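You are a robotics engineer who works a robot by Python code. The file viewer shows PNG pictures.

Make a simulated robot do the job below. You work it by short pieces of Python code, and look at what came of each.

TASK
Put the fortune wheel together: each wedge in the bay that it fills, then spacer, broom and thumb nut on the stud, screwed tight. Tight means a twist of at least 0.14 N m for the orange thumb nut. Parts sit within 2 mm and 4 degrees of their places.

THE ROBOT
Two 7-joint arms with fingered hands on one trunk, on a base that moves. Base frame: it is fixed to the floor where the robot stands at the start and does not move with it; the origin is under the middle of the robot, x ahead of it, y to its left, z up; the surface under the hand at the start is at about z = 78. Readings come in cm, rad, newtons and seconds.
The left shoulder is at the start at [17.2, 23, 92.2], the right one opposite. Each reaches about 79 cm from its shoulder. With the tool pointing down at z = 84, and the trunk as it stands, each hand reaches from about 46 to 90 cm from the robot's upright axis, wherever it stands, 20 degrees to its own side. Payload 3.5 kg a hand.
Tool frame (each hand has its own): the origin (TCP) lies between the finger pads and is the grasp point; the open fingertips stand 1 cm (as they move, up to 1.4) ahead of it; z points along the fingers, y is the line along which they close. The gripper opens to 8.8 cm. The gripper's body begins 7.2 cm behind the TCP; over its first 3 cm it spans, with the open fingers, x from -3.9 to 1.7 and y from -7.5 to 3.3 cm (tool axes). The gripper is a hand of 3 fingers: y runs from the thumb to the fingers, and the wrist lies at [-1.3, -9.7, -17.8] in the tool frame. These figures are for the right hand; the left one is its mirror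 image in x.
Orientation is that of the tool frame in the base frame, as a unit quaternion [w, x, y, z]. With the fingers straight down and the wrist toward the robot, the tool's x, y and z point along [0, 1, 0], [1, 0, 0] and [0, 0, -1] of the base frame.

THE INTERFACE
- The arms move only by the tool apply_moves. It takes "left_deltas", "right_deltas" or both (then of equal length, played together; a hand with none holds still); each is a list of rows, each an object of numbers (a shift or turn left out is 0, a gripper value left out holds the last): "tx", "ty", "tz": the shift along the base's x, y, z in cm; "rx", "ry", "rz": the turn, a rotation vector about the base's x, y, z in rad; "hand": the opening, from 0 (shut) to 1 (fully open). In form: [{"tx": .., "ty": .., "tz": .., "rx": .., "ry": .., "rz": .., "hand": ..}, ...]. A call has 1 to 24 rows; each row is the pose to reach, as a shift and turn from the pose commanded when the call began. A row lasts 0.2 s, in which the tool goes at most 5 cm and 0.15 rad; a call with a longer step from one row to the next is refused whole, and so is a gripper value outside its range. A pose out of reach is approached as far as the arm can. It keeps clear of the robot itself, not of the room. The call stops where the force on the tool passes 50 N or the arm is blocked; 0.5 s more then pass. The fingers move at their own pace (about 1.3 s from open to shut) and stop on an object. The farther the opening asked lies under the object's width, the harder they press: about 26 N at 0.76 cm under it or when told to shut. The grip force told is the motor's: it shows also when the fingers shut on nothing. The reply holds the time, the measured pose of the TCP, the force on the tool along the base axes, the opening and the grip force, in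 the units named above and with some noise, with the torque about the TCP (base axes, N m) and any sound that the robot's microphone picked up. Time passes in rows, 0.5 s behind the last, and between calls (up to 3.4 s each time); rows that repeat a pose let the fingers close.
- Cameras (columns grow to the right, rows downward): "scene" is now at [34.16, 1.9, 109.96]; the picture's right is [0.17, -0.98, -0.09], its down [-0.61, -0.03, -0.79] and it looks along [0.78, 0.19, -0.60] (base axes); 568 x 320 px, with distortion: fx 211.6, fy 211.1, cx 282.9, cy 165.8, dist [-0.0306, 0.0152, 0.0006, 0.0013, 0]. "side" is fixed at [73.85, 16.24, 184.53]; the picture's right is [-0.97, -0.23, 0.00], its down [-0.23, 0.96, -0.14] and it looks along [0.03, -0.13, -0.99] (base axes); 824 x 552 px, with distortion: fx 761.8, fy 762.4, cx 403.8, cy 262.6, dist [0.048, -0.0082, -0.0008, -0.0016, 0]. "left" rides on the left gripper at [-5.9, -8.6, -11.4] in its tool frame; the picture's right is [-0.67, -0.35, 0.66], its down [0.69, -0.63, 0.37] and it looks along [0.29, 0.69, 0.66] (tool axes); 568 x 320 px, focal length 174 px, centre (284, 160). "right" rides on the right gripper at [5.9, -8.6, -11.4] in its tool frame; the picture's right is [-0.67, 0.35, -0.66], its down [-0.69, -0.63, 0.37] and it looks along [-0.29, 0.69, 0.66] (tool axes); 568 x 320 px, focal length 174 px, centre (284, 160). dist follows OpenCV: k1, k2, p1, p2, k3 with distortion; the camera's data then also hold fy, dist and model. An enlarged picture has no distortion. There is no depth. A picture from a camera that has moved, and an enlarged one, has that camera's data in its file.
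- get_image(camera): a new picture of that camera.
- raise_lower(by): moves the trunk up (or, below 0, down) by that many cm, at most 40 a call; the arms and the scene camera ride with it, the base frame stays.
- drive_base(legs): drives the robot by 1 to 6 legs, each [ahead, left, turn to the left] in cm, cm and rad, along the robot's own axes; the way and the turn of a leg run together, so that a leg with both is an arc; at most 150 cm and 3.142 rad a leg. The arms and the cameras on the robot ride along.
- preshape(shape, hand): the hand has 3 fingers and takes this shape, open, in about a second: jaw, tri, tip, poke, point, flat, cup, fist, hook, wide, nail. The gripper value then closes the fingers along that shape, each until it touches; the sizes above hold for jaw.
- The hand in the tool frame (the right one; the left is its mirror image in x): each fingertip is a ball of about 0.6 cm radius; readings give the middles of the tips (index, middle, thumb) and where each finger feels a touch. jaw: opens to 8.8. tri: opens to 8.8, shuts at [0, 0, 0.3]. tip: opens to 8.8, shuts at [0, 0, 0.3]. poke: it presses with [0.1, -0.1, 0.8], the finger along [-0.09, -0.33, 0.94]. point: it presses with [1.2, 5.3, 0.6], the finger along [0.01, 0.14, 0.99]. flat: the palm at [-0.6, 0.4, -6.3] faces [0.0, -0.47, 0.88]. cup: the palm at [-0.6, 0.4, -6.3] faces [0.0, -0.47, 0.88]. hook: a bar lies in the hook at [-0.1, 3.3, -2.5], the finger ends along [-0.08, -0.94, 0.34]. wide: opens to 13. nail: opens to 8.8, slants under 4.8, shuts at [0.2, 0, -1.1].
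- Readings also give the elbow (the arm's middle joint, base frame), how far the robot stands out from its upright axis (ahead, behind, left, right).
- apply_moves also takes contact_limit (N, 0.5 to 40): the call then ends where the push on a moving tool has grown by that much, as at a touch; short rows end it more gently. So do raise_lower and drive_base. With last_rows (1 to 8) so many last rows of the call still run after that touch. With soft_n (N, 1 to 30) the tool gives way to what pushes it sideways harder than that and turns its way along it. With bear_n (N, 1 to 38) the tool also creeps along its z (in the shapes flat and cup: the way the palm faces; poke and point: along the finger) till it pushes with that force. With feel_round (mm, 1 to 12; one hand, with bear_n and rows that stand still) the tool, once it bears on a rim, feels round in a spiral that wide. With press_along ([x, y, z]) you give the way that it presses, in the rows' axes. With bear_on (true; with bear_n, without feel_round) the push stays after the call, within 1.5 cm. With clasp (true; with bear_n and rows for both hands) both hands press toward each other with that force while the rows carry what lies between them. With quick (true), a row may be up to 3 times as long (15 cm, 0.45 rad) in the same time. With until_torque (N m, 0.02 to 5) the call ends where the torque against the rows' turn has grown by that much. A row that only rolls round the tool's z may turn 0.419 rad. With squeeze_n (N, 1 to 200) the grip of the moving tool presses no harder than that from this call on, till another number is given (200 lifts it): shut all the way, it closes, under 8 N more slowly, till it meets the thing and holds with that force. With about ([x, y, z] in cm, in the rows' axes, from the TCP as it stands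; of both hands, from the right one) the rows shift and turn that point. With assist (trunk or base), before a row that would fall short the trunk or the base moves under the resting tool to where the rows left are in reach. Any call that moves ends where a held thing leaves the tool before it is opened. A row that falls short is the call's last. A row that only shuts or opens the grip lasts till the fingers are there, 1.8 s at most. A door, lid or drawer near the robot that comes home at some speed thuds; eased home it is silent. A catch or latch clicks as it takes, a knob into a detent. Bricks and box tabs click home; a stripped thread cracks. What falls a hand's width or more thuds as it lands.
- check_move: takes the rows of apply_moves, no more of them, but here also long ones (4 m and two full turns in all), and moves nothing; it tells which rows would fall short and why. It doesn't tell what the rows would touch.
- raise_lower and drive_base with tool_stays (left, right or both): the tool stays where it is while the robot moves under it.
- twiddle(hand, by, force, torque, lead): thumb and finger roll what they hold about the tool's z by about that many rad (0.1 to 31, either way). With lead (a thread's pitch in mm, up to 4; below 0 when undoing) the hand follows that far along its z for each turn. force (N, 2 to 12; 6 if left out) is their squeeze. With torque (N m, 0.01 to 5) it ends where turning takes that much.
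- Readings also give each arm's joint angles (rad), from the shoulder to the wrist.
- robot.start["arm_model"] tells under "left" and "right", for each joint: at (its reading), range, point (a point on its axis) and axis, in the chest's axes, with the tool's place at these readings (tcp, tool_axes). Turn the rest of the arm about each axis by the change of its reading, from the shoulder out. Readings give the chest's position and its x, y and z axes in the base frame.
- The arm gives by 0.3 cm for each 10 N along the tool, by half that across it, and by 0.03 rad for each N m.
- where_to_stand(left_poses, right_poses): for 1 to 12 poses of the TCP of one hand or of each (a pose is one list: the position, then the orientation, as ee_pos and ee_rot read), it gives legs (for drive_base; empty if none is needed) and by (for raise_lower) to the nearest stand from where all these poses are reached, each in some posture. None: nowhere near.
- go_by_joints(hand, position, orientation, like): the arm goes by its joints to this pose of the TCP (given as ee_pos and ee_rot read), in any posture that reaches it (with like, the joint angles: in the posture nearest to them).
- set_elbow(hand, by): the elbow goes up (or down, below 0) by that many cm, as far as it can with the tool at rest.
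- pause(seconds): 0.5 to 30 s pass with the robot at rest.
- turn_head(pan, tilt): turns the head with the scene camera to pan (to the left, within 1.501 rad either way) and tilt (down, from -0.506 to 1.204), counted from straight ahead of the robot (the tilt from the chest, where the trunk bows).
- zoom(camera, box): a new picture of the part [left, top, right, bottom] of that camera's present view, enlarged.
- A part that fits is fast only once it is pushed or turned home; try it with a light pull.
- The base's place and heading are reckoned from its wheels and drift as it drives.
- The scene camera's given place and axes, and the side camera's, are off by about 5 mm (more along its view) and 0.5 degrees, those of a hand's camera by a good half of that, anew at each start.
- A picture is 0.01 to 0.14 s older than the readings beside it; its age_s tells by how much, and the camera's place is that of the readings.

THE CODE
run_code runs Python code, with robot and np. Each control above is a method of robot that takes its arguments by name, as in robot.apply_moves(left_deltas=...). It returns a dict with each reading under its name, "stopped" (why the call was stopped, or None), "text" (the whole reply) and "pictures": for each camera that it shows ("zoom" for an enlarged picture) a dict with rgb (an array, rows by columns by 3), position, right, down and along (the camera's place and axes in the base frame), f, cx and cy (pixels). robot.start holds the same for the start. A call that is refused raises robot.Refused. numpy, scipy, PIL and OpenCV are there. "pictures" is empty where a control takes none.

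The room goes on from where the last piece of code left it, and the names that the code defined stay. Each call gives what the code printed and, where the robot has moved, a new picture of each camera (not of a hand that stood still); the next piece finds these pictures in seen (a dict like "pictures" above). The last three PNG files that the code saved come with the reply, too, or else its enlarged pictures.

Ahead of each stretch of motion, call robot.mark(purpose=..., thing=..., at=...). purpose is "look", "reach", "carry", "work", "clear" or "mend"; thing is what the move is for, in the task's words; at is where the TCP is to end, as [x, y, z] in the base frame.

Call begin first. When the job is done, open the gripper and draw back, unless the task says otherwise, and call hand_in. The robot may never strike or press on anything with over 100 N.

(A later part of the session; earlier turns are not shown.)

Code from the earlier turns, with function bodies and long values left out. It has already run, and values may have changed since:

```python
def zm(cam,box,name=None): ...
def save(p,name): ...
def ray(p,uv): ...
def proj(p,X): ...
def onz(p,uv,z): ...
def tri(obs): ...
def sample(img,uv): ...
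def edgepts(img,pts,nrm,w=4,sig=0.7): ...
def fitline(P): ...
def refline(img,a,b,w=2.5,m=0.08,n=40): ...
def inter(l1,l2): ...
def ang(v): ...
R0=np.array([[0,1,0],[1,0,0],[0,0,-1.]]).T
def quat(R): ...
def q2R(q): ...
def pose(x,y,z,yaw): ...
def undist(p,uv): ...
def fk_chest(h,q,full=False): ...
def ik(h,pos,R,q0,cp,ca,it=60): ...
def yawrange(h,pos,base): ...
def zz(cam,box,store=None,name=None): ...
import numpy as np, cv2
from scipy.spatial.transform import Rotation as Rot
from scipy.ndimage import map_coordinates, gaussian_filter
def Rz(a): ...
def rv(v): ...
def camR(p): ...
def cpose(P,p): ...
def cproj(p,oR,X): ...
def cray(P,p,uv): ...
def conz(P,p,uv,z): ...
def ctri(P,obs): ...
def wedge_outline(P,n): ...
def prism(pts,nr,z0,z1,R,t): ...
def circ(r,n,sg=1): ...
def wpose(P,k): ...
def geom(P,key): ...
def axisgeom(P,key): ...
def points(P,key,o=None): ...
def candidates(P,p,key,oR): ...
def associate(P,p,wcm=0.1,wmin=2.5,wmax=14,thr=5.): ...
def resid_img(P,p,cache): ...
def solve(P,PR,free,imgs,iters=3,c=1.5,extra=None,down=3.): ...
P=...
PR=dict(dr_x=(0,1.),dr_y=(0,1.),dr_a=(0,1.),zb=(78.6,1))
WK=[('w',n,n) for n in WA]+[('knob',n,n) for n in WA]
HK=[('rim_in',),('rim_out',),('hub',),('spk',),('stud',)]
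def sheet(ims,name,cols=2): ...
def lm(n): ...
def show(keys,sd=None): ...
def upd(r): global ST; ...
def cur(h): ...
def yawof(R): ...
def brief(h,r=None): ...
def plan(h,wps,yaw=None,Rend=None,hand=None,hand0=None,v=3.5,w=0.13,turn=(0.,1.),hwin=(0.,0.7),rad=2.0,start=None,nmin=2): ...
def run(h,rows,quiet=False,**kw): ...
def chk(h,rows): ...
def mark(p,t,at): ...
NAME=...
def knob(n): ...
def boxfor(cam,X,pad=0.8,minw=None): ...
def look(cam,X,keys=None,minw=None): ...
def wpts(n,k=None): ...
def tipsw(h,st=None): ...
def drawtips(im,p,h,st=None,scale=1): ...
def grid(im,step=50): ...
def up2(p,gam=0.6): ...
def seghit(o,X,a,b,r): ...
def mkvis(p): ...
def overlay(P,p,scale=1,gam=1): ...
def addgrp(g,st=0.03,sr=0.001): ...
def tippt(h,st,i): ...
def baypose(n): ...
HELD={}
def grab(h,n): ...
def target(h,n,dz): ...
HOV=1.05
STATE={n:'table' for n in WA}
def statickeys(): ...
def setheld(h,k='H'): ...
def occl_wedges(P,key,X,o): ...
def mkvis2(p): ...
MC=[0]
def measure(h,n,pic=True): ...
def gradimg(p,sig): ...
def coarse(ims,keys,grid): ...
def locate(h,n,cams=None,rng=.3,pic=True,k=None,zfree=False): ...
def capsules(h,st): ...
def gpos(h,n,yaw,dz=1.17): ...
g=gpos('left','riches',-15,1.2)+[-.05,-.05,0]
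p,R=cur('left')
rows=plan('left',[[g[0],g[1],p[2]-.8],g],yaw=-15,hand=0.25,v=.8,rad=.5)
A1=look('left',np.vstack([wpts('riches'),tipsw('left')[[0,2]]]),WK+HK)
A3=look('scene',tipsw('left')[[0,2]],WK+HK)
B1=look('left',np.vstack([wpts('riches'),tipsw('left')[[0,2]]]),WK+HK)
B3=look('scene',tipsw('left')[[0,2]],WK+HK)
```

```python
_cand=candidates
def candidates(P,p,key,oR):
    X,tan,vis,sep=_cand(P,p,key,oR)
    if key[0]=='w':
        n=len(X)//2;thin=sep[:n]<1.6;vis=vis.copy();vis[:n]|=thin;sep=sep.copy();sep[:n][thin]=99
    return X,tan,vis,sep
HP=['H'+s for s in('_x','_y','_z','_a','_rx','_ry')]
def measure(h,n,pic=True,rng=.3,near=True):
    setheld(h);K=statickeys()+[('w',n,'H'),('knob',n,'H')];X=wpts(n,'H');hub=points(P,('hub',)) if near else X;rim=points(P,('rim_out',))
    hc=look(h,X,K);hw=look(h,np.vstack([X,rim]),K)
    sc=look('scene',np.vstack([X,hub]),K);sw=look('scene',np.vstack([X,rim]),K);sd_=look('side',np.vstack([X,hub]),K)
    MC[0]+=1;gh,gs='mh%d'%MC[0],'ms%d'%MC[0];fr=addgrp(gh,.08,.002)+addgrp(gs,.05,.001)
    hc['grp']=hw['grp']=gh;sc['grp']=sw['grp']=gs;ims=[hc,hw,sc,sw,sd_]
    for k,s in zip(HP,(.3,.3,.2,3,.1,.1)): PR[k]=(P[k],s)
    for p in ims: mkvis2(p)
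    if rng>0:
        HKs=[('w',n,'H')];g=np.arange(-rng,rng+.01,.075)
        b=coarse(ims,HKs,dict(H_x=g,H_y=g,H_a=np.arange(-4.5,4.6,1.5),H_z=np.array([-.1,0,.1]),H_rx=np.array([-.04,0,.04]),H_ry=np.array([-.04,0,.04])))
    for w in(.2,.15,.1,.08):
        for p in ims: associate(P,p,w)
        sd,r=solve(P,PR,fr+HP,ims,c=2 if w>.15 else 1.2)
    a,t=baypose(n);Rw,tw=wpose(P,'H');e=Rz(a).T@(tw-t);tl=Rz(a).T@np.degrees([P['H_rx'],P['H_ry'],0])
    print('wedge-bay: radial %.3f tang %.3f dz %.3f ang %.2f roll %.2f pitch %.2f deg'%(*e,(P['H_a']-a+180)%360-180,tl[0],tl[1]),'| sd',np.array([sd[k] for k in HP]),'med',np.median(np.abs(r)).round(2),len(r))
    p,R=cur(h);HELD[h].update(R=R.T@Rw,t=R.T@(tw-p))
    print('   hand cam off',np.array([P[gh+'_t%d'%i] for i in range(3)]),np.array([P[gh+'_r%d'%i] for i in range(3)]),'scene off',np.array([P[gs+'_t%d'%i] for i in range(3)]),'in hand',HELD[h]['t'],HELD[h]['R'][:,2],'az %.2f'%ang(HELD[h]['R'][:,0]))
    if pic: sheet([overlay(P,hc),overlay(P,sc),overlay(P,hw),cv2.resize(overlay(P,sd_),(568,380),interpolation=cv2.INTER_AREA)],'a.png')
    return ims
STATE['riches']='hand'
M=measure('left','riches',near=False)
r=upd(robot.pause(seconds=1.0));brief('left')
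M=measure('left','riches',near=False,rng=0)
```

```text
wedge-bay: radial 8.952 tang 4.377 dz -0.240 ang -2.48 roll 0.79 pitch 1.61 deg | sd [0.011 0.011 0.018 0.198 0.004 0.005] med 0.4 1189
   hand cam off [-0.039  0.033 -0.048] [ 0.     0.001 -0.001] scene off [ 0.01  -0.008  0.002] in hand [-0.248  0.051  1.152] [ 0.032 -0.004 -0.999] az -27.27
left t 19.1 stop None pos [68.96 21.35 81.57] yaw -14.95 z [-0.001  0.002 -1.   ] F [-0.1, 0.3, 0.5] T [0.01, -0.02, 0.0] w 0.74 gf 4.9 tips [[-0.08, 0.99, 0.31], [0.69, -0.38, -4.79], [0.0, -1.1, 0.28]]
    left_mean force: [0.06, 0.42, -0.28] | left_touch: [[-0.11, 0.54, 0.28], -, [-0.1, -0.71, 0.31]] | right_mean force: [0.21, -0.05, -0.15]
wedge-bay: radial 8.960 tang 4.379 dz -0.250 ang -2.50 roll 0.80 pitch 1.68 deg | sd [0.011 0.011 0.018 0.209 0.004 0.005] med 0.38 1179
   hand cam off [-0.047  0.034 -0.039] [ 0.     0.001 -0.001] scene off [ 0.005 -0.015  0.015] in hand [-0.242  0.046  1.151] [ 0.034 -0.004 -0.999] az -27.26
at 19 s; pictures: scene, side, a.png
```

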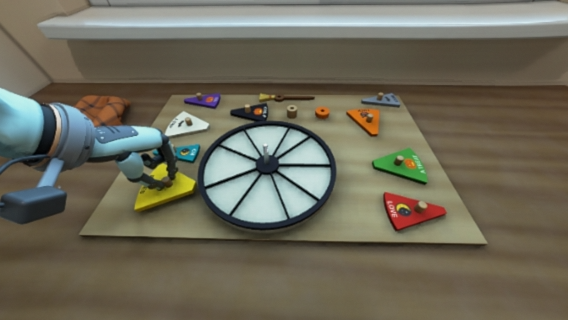

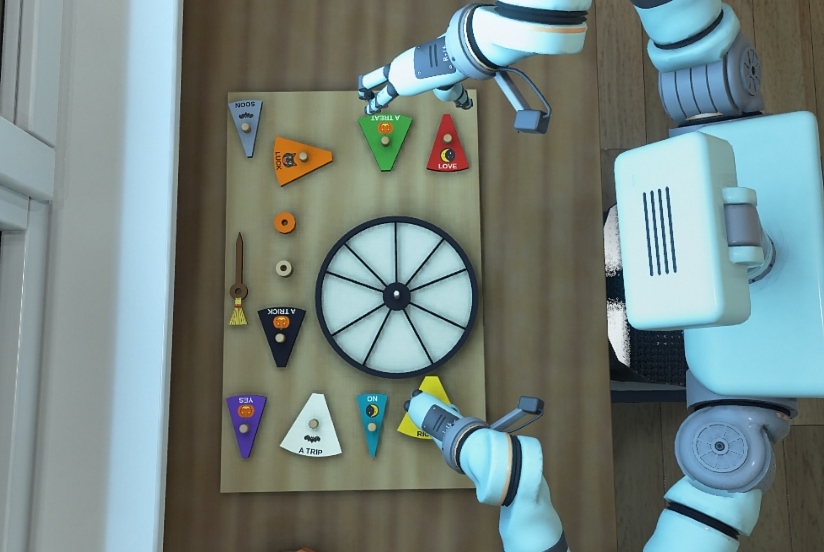

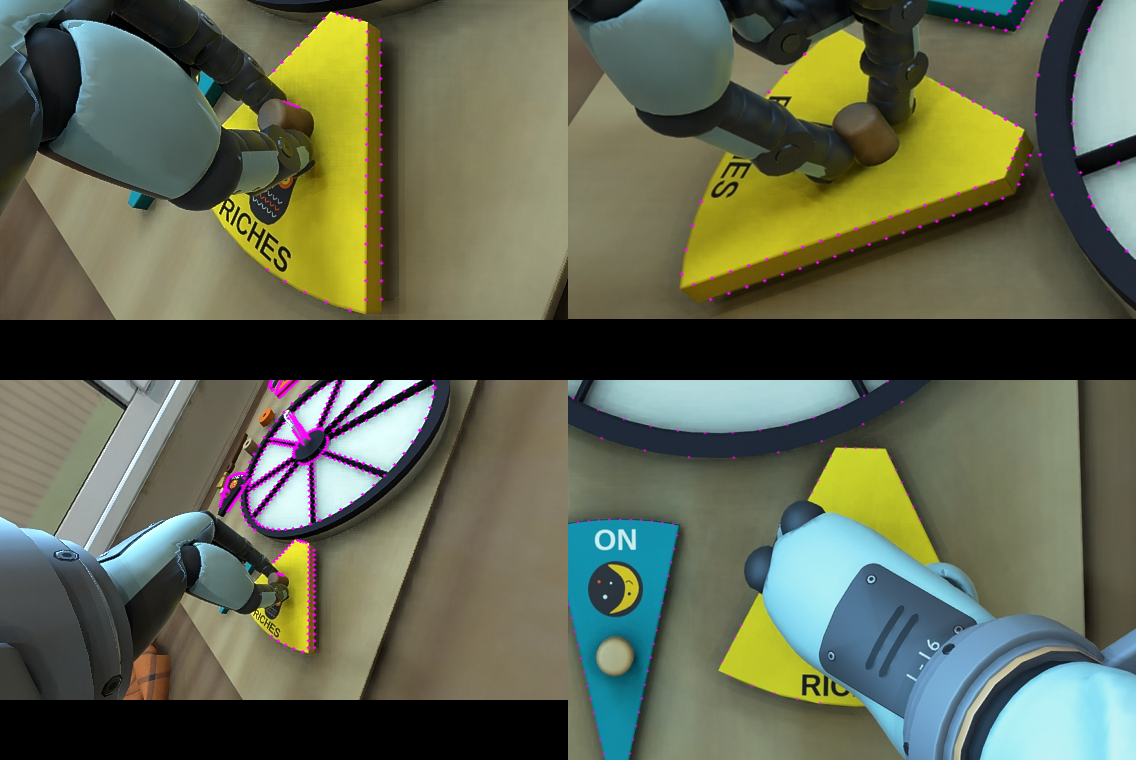

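```python
pt,Rt=target('left','riches',HOV);p,R=cur('left');print(pt,yawof(Rt),Rt[:,2])
mark('carry',NAME['riches'],pt-[0,0,HOV])
rows=plan('left',[[p[0],p[1],83.5],[pt[0],pt[1],83.5],pt],Rend=Rt,v=1.8,rad=1.0,turn=(.1,.85))
r=run('left',rows)
M=measure('left','riches',rng=0)
```

```text
[75.465 13.769 82.877] -12.451023663168868 [ 0.003  0.034 -0.999]
left t 21.4 stop None pos [75.41 13.67 83.01] yaw -12.59 z [ 0.008  0.035 -0.999] F [0.6, -0.6, 0.0] T [0.0, -0.02, 0.01] w 0.74 gf 4.3 tips [[-0.08, 0.99, 0.31], [0.69, -0.38, -4.79], [0.0, -1.1, 0.28]]
    left_touch: [[-0.19, 0.47, 0.26], -, [-0.2, -0.65, 0.24]] | left joints allow a turn about the tool's z of: [1.745, -1.92]
wedge-bay: radial -0.041 tang -0.064 dz 1.134 ang 0.44 roll 0.44 pitch 0.27 deg | sd [0.014 0.011 0.022 0.243 0.008 0.005] med 0.42 1311
   hand cam off [0.096 0.045 0.054] [ 0.     0.    -0.001] scene off [ 0.012 -0.005 -0.002] in hand [-0.145  0.149  1.204] [ 0.043  0.005 -0.999] az -27.84
at 21 s; pictures: scene, left, side, a.png
```

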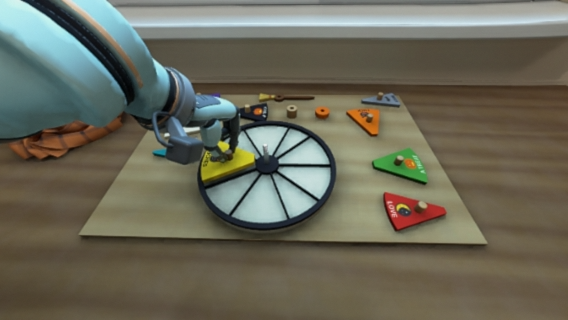

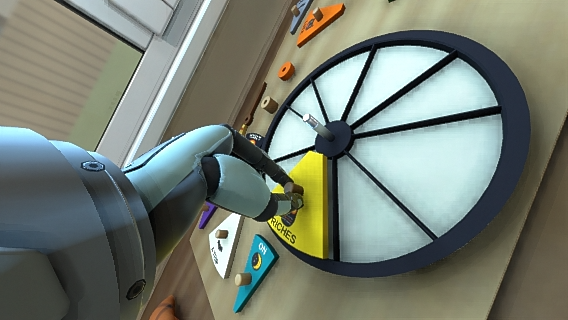

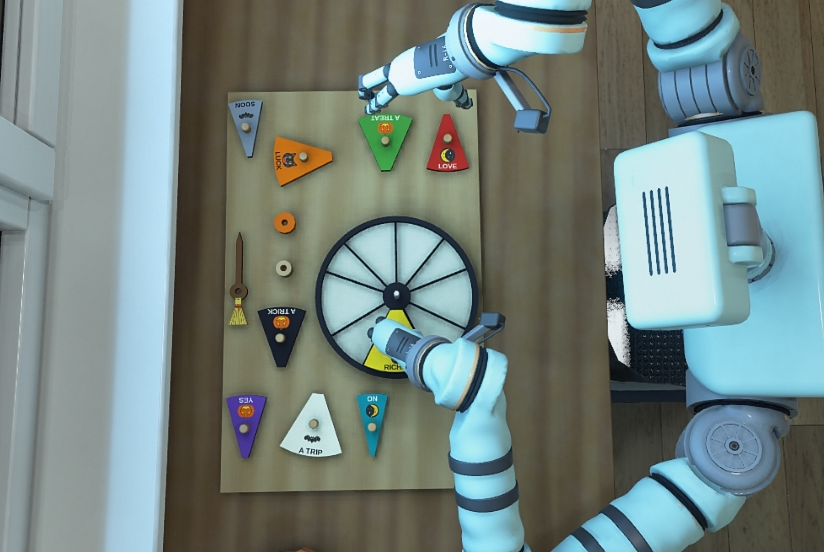

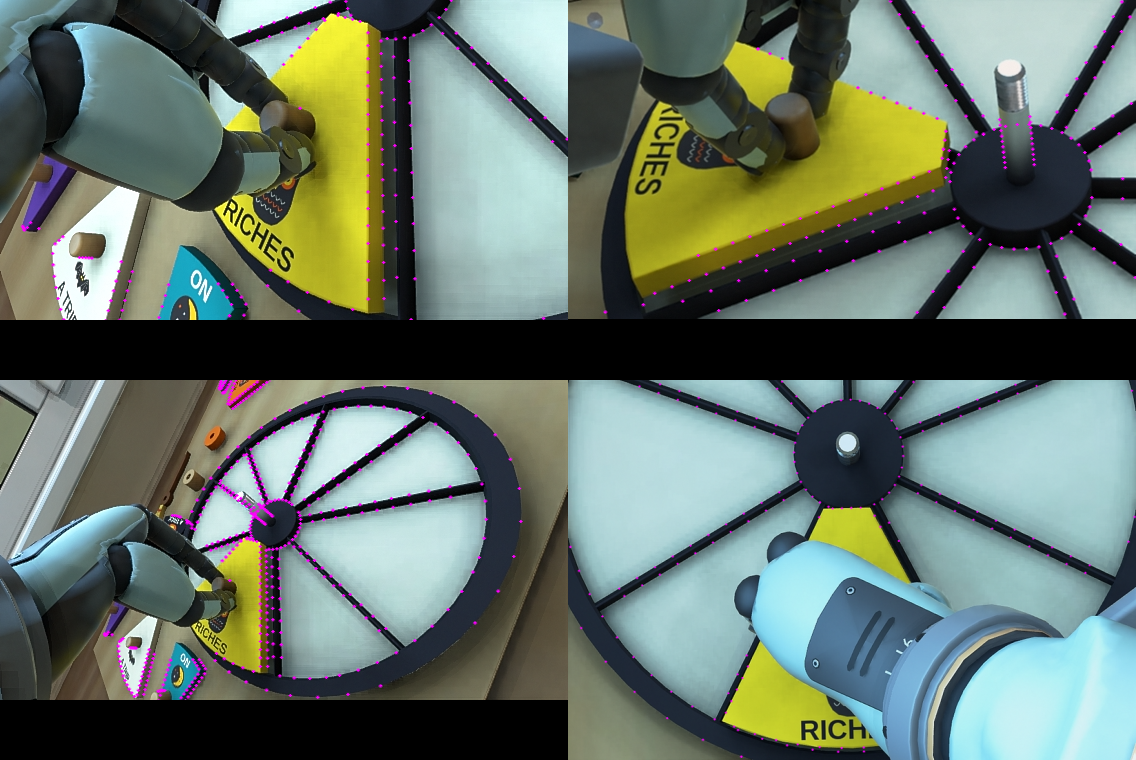

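```python
def lower(h,n,dz=-0.08,cl=3.):
    pt,Rt=target(h,n,dz);p,R=cur(h)
    mid=pt.copy();mid[2]=max(p[2]-.15,pt[2]+.9-dz) if p[2]>pt[2]+.9-dz else p[2]
    rvv=Rot.from_matrix(Rt@R.T).as_rotvec();rr=dict(rx=float(rvv[0]),ry=float(rvv[1]),rz=float(rvv[2]))
    rows=[]
    m=max(1,int(np.ceil(np.linalg.norm(rvv)/.1)))
    for j in range(1,m+1):
        d=(mid-p)*j/m;rows.append(dict(tx=float(d[0]),ty=float(d[1]),tz=float(d[2]),**{k:v*j/m for k,v in rr.items()}))
    for f in(.15,.4,.7,1.):
        d=mid+(pt-mid)*f-p;rows.append(dict(tx=float(d[0]),ty=float(d[1]),tz=float(d[2]),**rr))
    print('to',pt);return run(h,rows,contact_limit=cl)
r=lower('left','riches')
M=measure('left','riches',rng=0)
```

```text
to [75.331 13.687 81.796]
left t 22.7 stop None pos [75.39 13.65 81.85] yaw -13.08 z [ 0.016  0.038 -0.999] F [1.1, 0.8, 1.8] T [0.01, -0.01, -0.01] w 0.78 gf 5.0 tips [[-0.08, 0.99, 0.31], [0.69, -0.38, -4.79], [0.0, -1.04, 0.16]]
    left_touch: [[-0.25, 0.43, 0.32], -, [-0.24, -0.6, 0.2]] | left joints allow a turn about the tool's z of: [1.745, -1.92]
wedge-bay: radial -0.042 tang 0.039 dz 0.126 ang 0.08 roll -2.35 pitch -1.22 deg | sd [0.016 0.011 0.031 0.271 0.011 0.008] med 0.39 1255
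   hand cam off [ 0.091  0.035 -0.049] [-0.001 -0.001 -0.002] scene off [ 0.02  -0.009 -0.004] in hand [-0.169  0.068  1.05 ] [ 0.003 -0.02  -1.   ] az -27.97
at 23 s; pictures: scene, left, side, a.png
```

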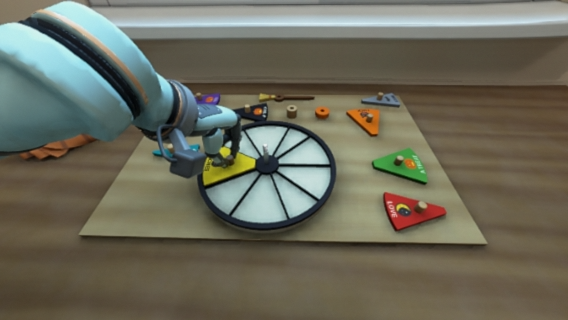

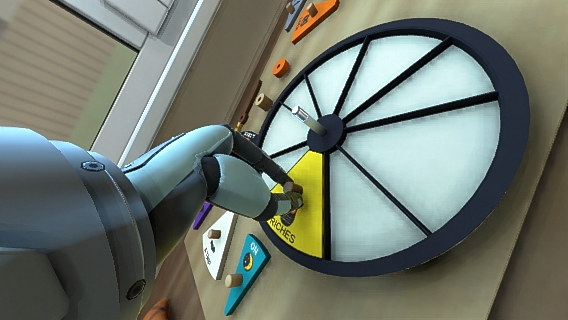

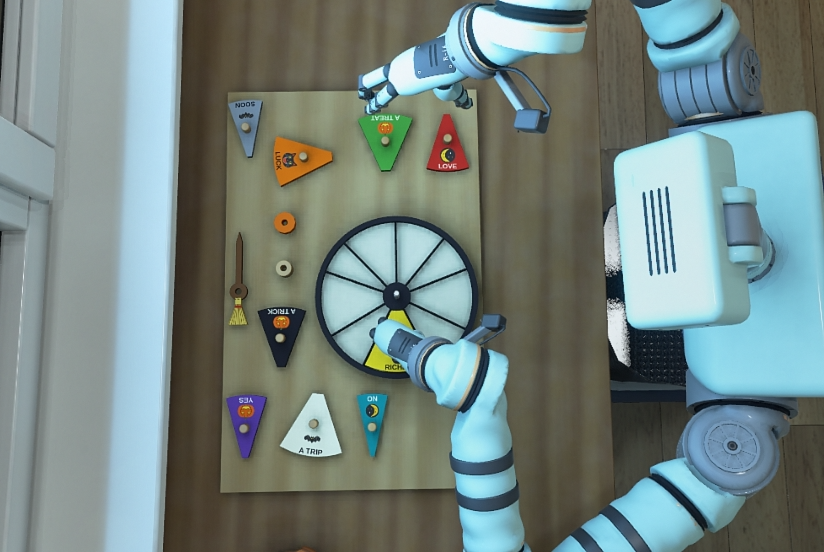

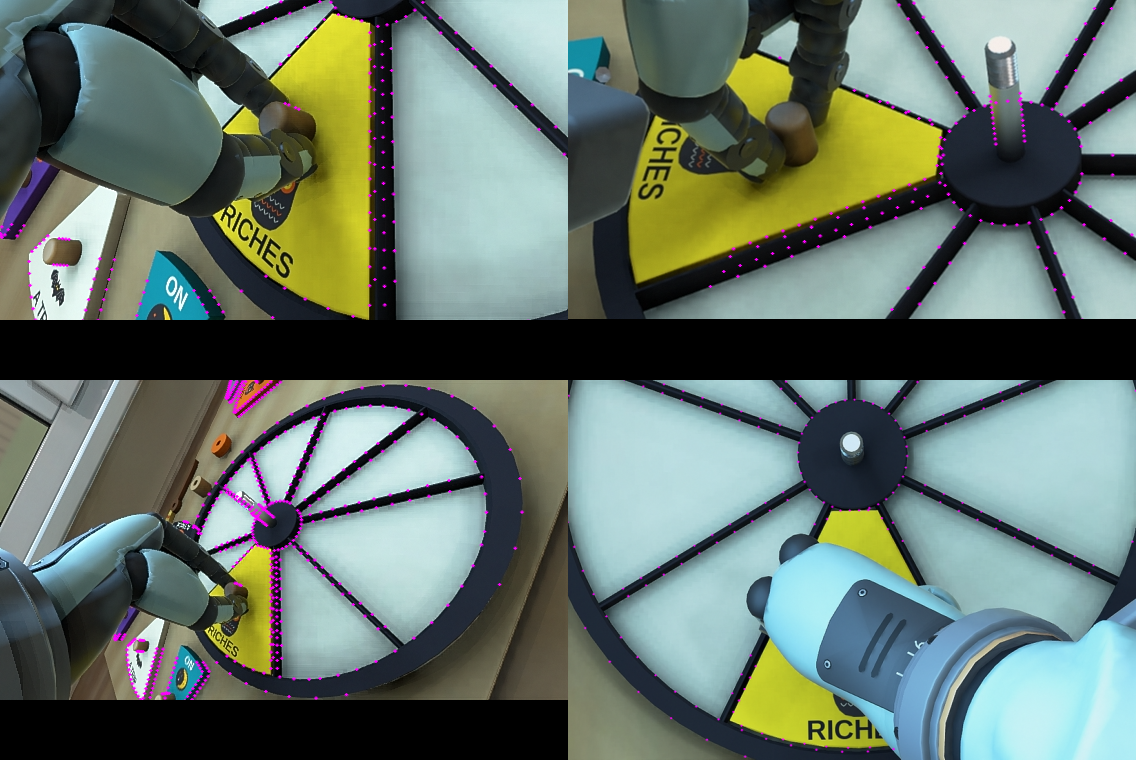

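```python
SEATED=[False]
def candidates(P,p,key,oR):
    X,tan,vis,sep=_cand(P,p,key,oR)
    if key[0]=='w':
        n=len(X)//2;thin=sep[:n]<1.6;vis=vis.copy();vis[:n]|=thin;sep=sep.copy();sep[:n][thin]=99
        if key[2].endswith('@bay') or (key[2]=='H' and SEATED[0]):
            vis[n:]=False;vis[:n]=True;sep[:]=99
    return X,tan,vis,sep
SEATED[0]=True
M=measure('left','riches',rng=0)
SEATED[0]=False
sheet([overlay(P,M[0],2,.7),overlay(P,M[2],2,.7)],'b.png',1)
```

```text
wedge-bay: radial -0.044 tang 0.040 dz 0.142 ang 0.14 roll -2.61 pitch -1.42 deg | sd [0.016 0.011 0.032 0.264 0.012 0.008] med 0.39 1249
   hand cam off [ 0.091  0.033 -0.049] [-0.001 -0.001 -0.002] scene off [ 0.017 -0.008 -0.004] in hand [-0.17   0.068  1.034] [-0.002 -0.022 -1.   ] az -28.03
at 23 s; pictures: a.png, b.png
```

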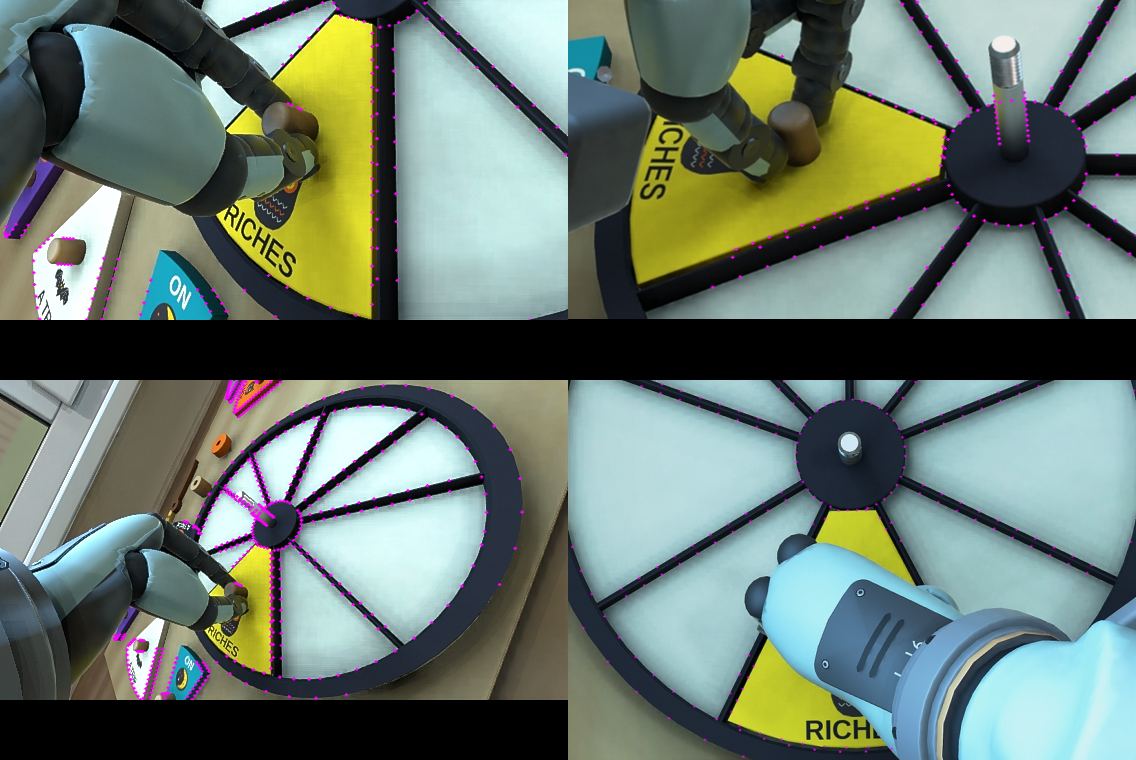

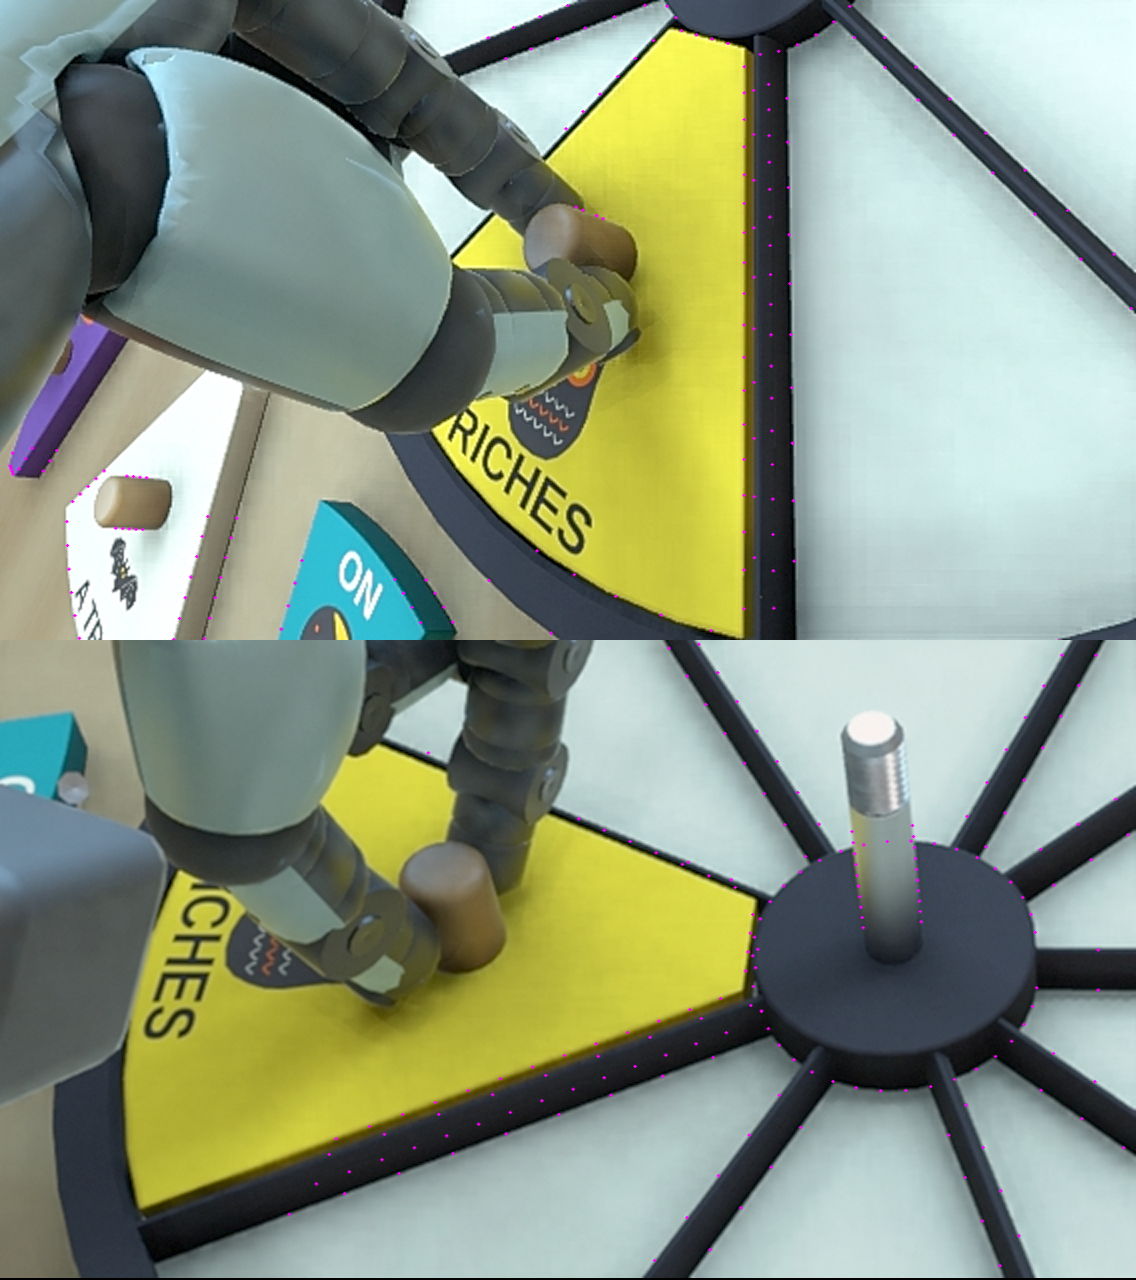

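```python
def setbay(n):
    a,t=baypose(n);k=n+'@bay'
    for s,x in zip(('_x','_y','_z','_a','_rx','_ry'),(*t,a,0.,0.)): P[k+s]=x
    STATE[n]='bay'
def checkbay(n,h=None,pic=None):
    k=n+'@bay';K=statickeys();X=wpts(n,k);hub=points(P,('hub',));rim=points(P,('rim_out',))
    ims=[look('scene',np.vstack([X,hub]),K),look('side',np.vstack([X,hub]),K),look('scene',rim,K)]
    MC[0]+=1;gs='ms%d'%MC[0];fr=addgrp(gs,.05,.001);ims[0]['grp']=ims[2]['grp']=gs
    ps=[k+s for s in('_x','_y','_z','_a','_rx','_ry')]
    for q,s in zip(ps,(.15,.15,.2,1.5,.05,.05)): PR[q]=(P[q],s)
    for p in ims: mkvis2(p)
    for w in(.08,.06,.05):
        for p in ims: associate(P,p,w,wmin=1.5)
        sd,r=solve(P,PR,fr+ps,ims,c=1.2)
    a,t=baypose(n);Rw,tw=wpose(P,k);e=Rz(a).T@(tw-t);tl=Rz(a).T@np.degrees([P[k+'_rx'],P[k+'_ry'],0])
    print(n,'in bay: radial %.3f tang %.3f dz %.3f ang %.2f roll %.2f pitch %.2f'%(*e,(P[k+'_a']-a+180)%360-180,tl[0],tl[1]),'sd',np.array([sd[q] for q in ps]))
    if pic: sheet([ims[0]['rgb'],cv2.resize(ims[1]['rgb'],(568,380),interpolation=cv2.INTER_AREA)],pic)
    return ims
def release(h,n):
    p,R=cur(h);mark('clear',NAME[n],p+[0,0,2]);setbay(n)
    return run(h,[dict(hand=0.25)],quiet=True)
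def gpos(h,n,yaw,dz=1.15,off=np.zeros(3)):
    o=np.array([0.04 if h=='left' else -0.04,-0.03,0]);return knob(n)-Rz(yaw)@R0@o+[0,0,dz]-off
def reach(h,n,yaw,via=(),zt=84.3,go=True):
    p,R=cur(h);g=gpos(h,n,yaw);hv=g+[0,0,1.6]
    wps=[[p[0],p[1],zt]]+[[v[0],v[1],zt] for v in via]+[[g[0],g[1],zt],hv]
    L=sum(np.linalg.norm(np.array(b)-a) for a,b in zip([p]+wps[:-1],wps))
    rows=plan(h,wps,yaw=yaw,v=3.2,rad=1.3,turn=(1.6/L,1-.6/L),w=.135)
    c=robot.check_move(**{h+'_deltas':rows[:24]})['text']
    if not c.startswith('every row is in reach') or len(rows)>24: print(len(rows),c);return rows
    mark('reach',NAME[n],g)
    if go: run(h,rows);print('   hover target',hv)
release('left','riches')
reach('left','no',-22)
I=checkbay('riches',pic='b.png')
M=locate('left','no',rng=0)
```

```text
left t 25.0 stop stopped in row 2 (left hand): the held thing left the tool; the commanded pose is now the measured one pos [75.4  13.79 81.96] yaw -13.08 z [ 0.014  0.037 -0.999] F [0.6, -0.2, 1.0] T [0.02, 0.02, -0.03] w 2.14 gf 0.0 tips [[0.02, 1.77, 0.37], [0.75, -0.3, -3.99], [0.01, -2.0, 0.34]]
    left joints allow a turn about the tool's z of: [1.745, -1.92] | stopped in row 2 (left hand): the held thing left the tool; the commanded pose is now the measured one
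   hover target [76.03  25.6   82.198]
riches in bay: radial -0.083 tang 0.003 dz 0.014 ang -0.08 roll -0.07 pitch -0.05 sd [0.015 0.011 0.03  0.242 0.01  0.006]
no_x=76.012(0.007) no_y=25.654(0.009) no_a=-75.484(0.144)
   hand cam off [ 0.046 -0.033 -0.061] [-0.002  0.001 -0.001] med 0.31
at 25 s; pictures: scene, left, side, b.png, a.png
```

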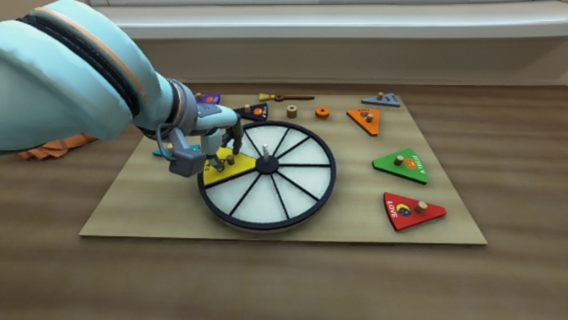

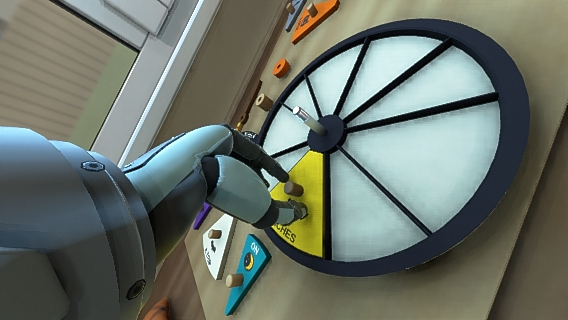

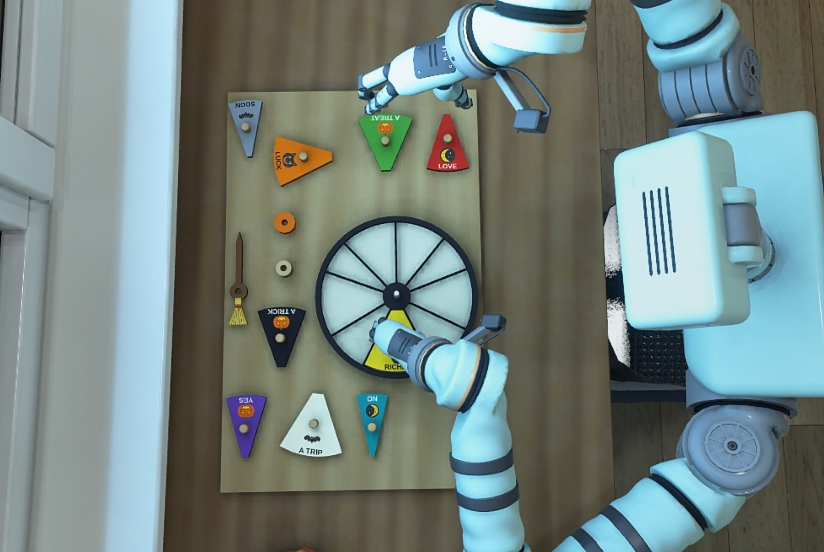

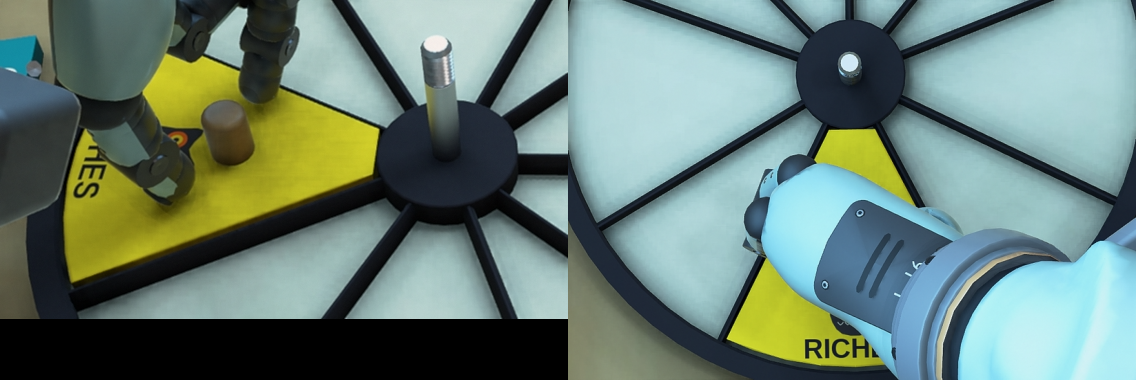

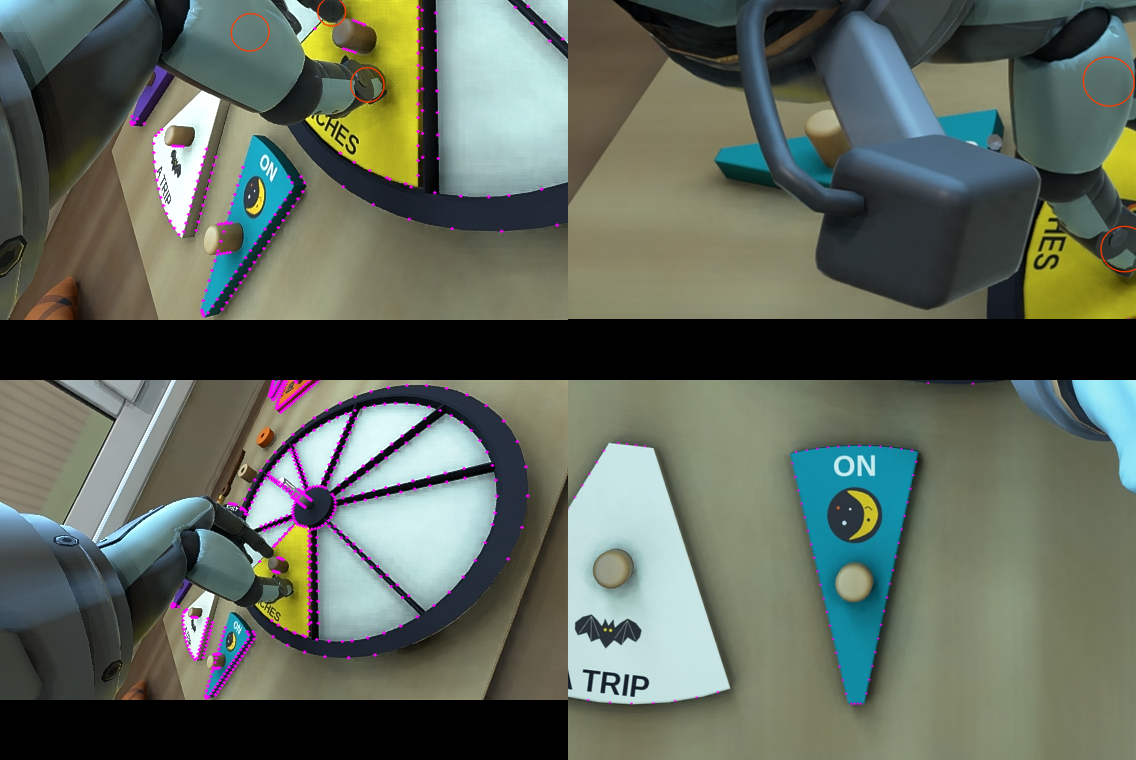

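```python
reach('left','no',-22)
M=locate('left','no',rng=0)
```

```text
left t 26.9 stop None pos [75.82 25.43 82.11] yaw -21.60 z [ 0.004  0.001 -1.   ] F [-0.5, -0.2, -0.6] T [-0.01, 0.01, 0.01] w 2.18 gf 0.1 tips [[0.05, 1.73, 0.51], [0.75, -0.3, -3.99], [0.0, -1.83, 0.26]]
    left joints allow a turn about the tool's z of: [1.222, -1.571]
   hover target [76.024 25.606 82.198]
no_x=76.013(0.010) no_y=25.649(0.008) no_a=-75.459(0.148)
   hand cam off [ 0.019  0.078 -0.092] [ 0.001  0.001 -0.   ] med 0.36
at 27 s; pictures: scene, left, side, a.png
```

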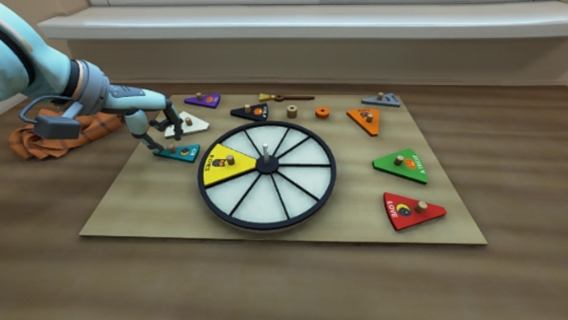

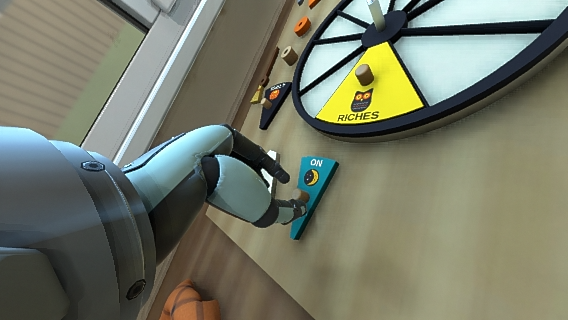

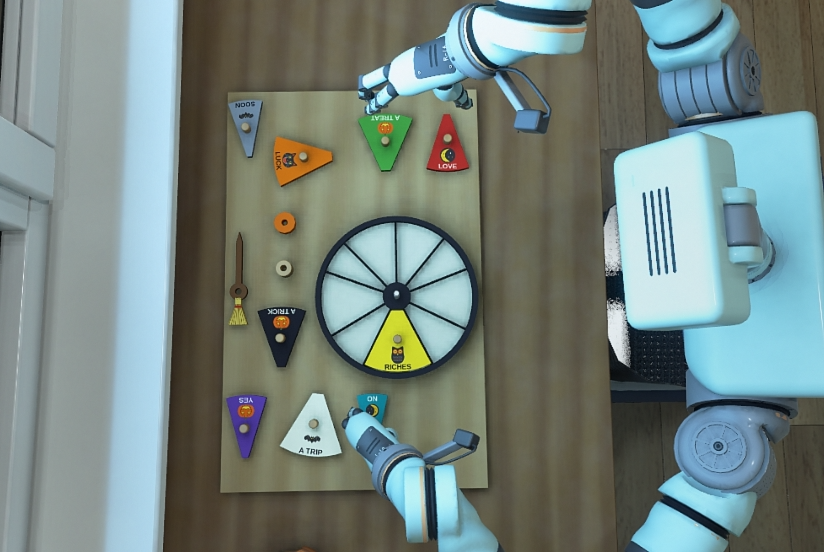

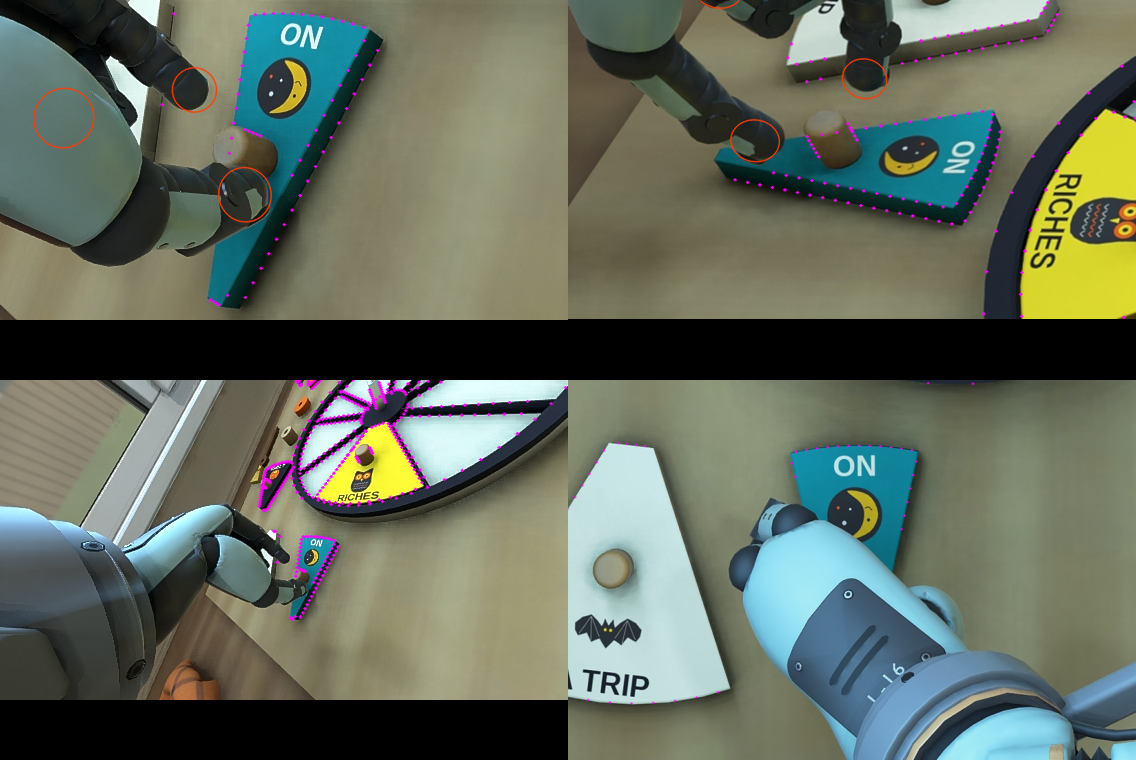

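```python
def lastoff():
    g='mh%d'%max(i for i in range(MC[0]+1) if 'mh%d_t0'%i in P);return np.array([P[g+'_t%d'%i] for i in range(3)])
def pinch(h,n,dz=1.15,sq=10):
    p,R=cur(h);off=lastoff();yaw=yawof(R);g=gpos(h,n,yaw,dz,off);d=g-p
    rr=Rot.from_matrix(Rz(yaw)@R0@R.T).as_rotvec();rr=dict(rx=float(rr[0]),ry=float(rr[1]))
    rows=[dict(tx=float(d[0]),ty=float(d[1]),tz=float(d[2]*f),**rr) for f in(.25,.6,.88,1.)]
    r=run(h,rows,contact_limit=3.5,quiet=True)
    p,R=cur(h);d=g-p;print('at grasp: off by',d,r['stopped'])
    if p[2]-g[2]>.35: print('too high');return False
    c=dict(tx=float(d[0]*.7),ty=float(d[1]*.7)) if np.linalg.norm(d[:2])>.1 else {}
    run(h,[dict(hand=0.,**c)],squeeze_n=sq)
    grab(h,n);STATE[n]='hand';HELD[h]['t']+=0*off
    return True
pinch('left','no')
M=measure('left','no',near=False,rng=.3)
```

```text
at grasp: off by [-0.062  0.012 -0.12 ] None
left t 29.5 stop None pos [76.07 25.52 80.83] yaw -21.76 z [-0.005 -0.003 -1.   ] F [0.0, 0.1, 0.5] T [0.01, -0.04, 0.02] w 0.71 gf 9.7 tips [[-0.15, 0.79, 0.32], [0.68, -0.34, -4.53], [-0.02, -1.12, 0.21]]
    left_mean force: [0.03, -0.04, 0.08] | left_touch: [[-0.16, 0.51, 0.31], -, [0.03, -0.67, 0.18]] | right_mean force: [-0.08, 0.12, -0.17] | left joints allow a turn about the tool's z of: [1.396, -1.571]
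wedge-bay: radial -12.548 tang 16.561 dz -1.158 ang -59.11 roll 0.12 pitch 0.74 deg | sd [0.021 0.012 0.033 0.29  0.008 0.007] med 0.37 1010
   hand cam off [-0.009  0.092  0.088] [0.001 0.    0.001] scene off [ 0.012 -0.005  0.007] in hand [0.049 0.013 1.319] [-0.006  0.01  -1.   ] az 146.06
at 29 s; pictures: scene, left, side, a.png
```

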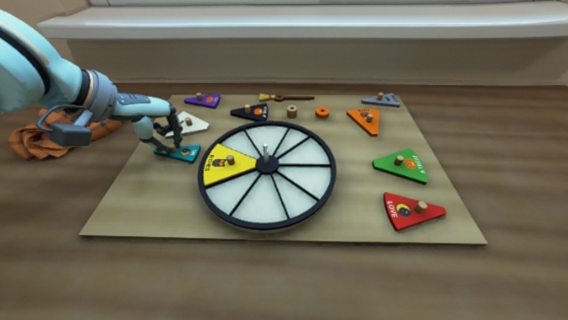

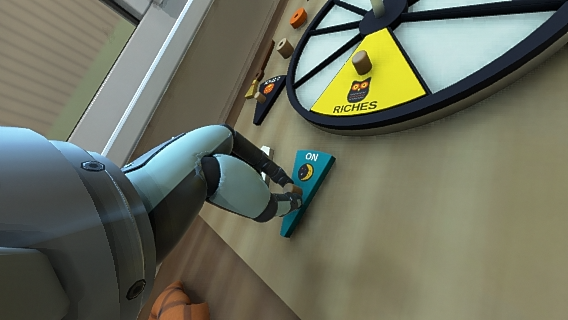

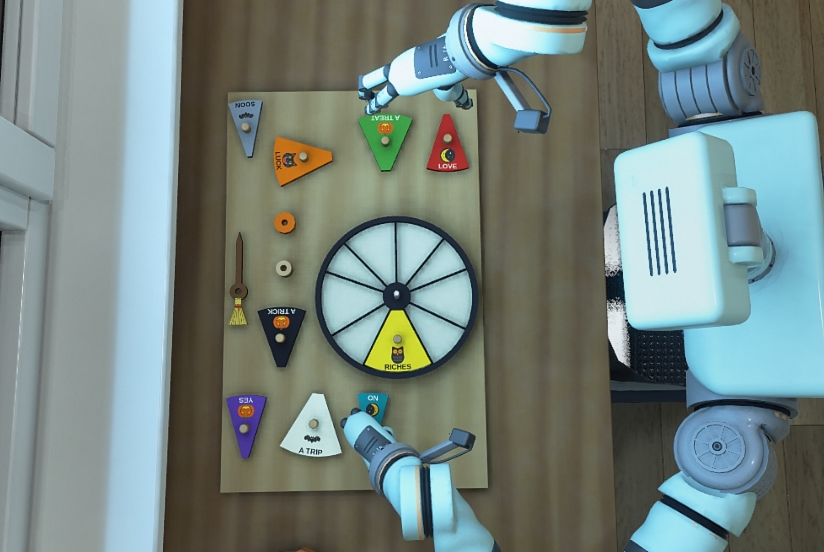

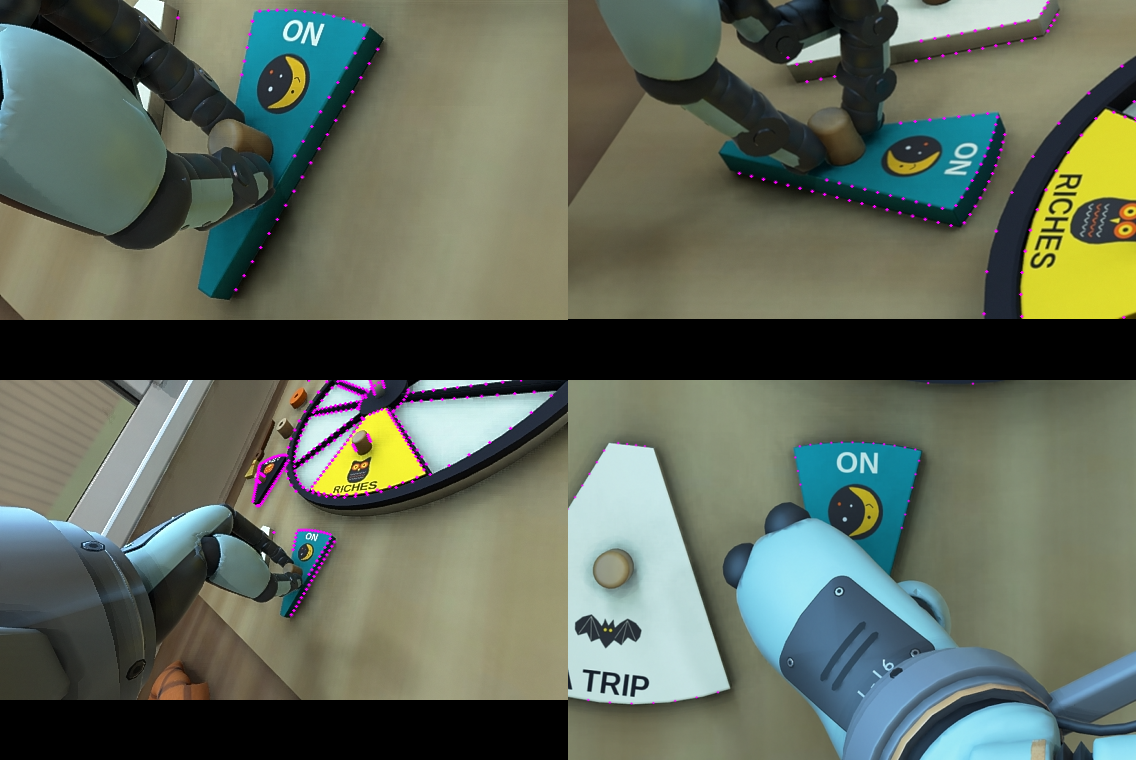

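```python
def knobwire(im,p,k,scale=1,hs=(0,1.0,1.2,1.4)):
    R,t=wpose(P,k);b=np.linspace(0,2*np.pi,40);oR=cpose(P,p)
    for hh in hs:
        X=t+(np.c_[.59*np.cos(b),.59*np.sin(b),np.full(40,hh)])@R.T
        cv2.polylines(im,[(((cproj(p,oR,X)+.5)*scale-.5)*16).astype(np.int32)],True,(0,255,0),1,cv2.LINE_AA,4)
    return im
def crop(im,c,w=140,h=110):
    x,y=int(c[0]),int(c[1]);x=np.clip(x,w,im.shape[1]-w);y=np.clip(y,h,im.shape[0]-h);return im[y-h:y+h,x-w:x+w]
t=wpose(P,'H')[1]+[0,0,.7];out=[]
for cam,src_ in(('left',M[0]),('scene',M[2])):
    q=look(cam,t);q['grp']=src_['grp'];c=cproj(q,cpose(P,q),t)[0]*3
    im=(255*(cv2.resize(q['rgb'],None,fx=3,fy=3,interpolation=cv2.INTER_CUBIC)/255.)**.6).astype(np.uint8)
    out+=[crop(im,c,280,220).copy(),crop(drawtips(knobwire(im,q,'H',3,(0,1.4)),q,'left',scale=3),c,280,220)]
sheet(out,'a.png')
```

```text
at 29 s; pictures: a.png
```

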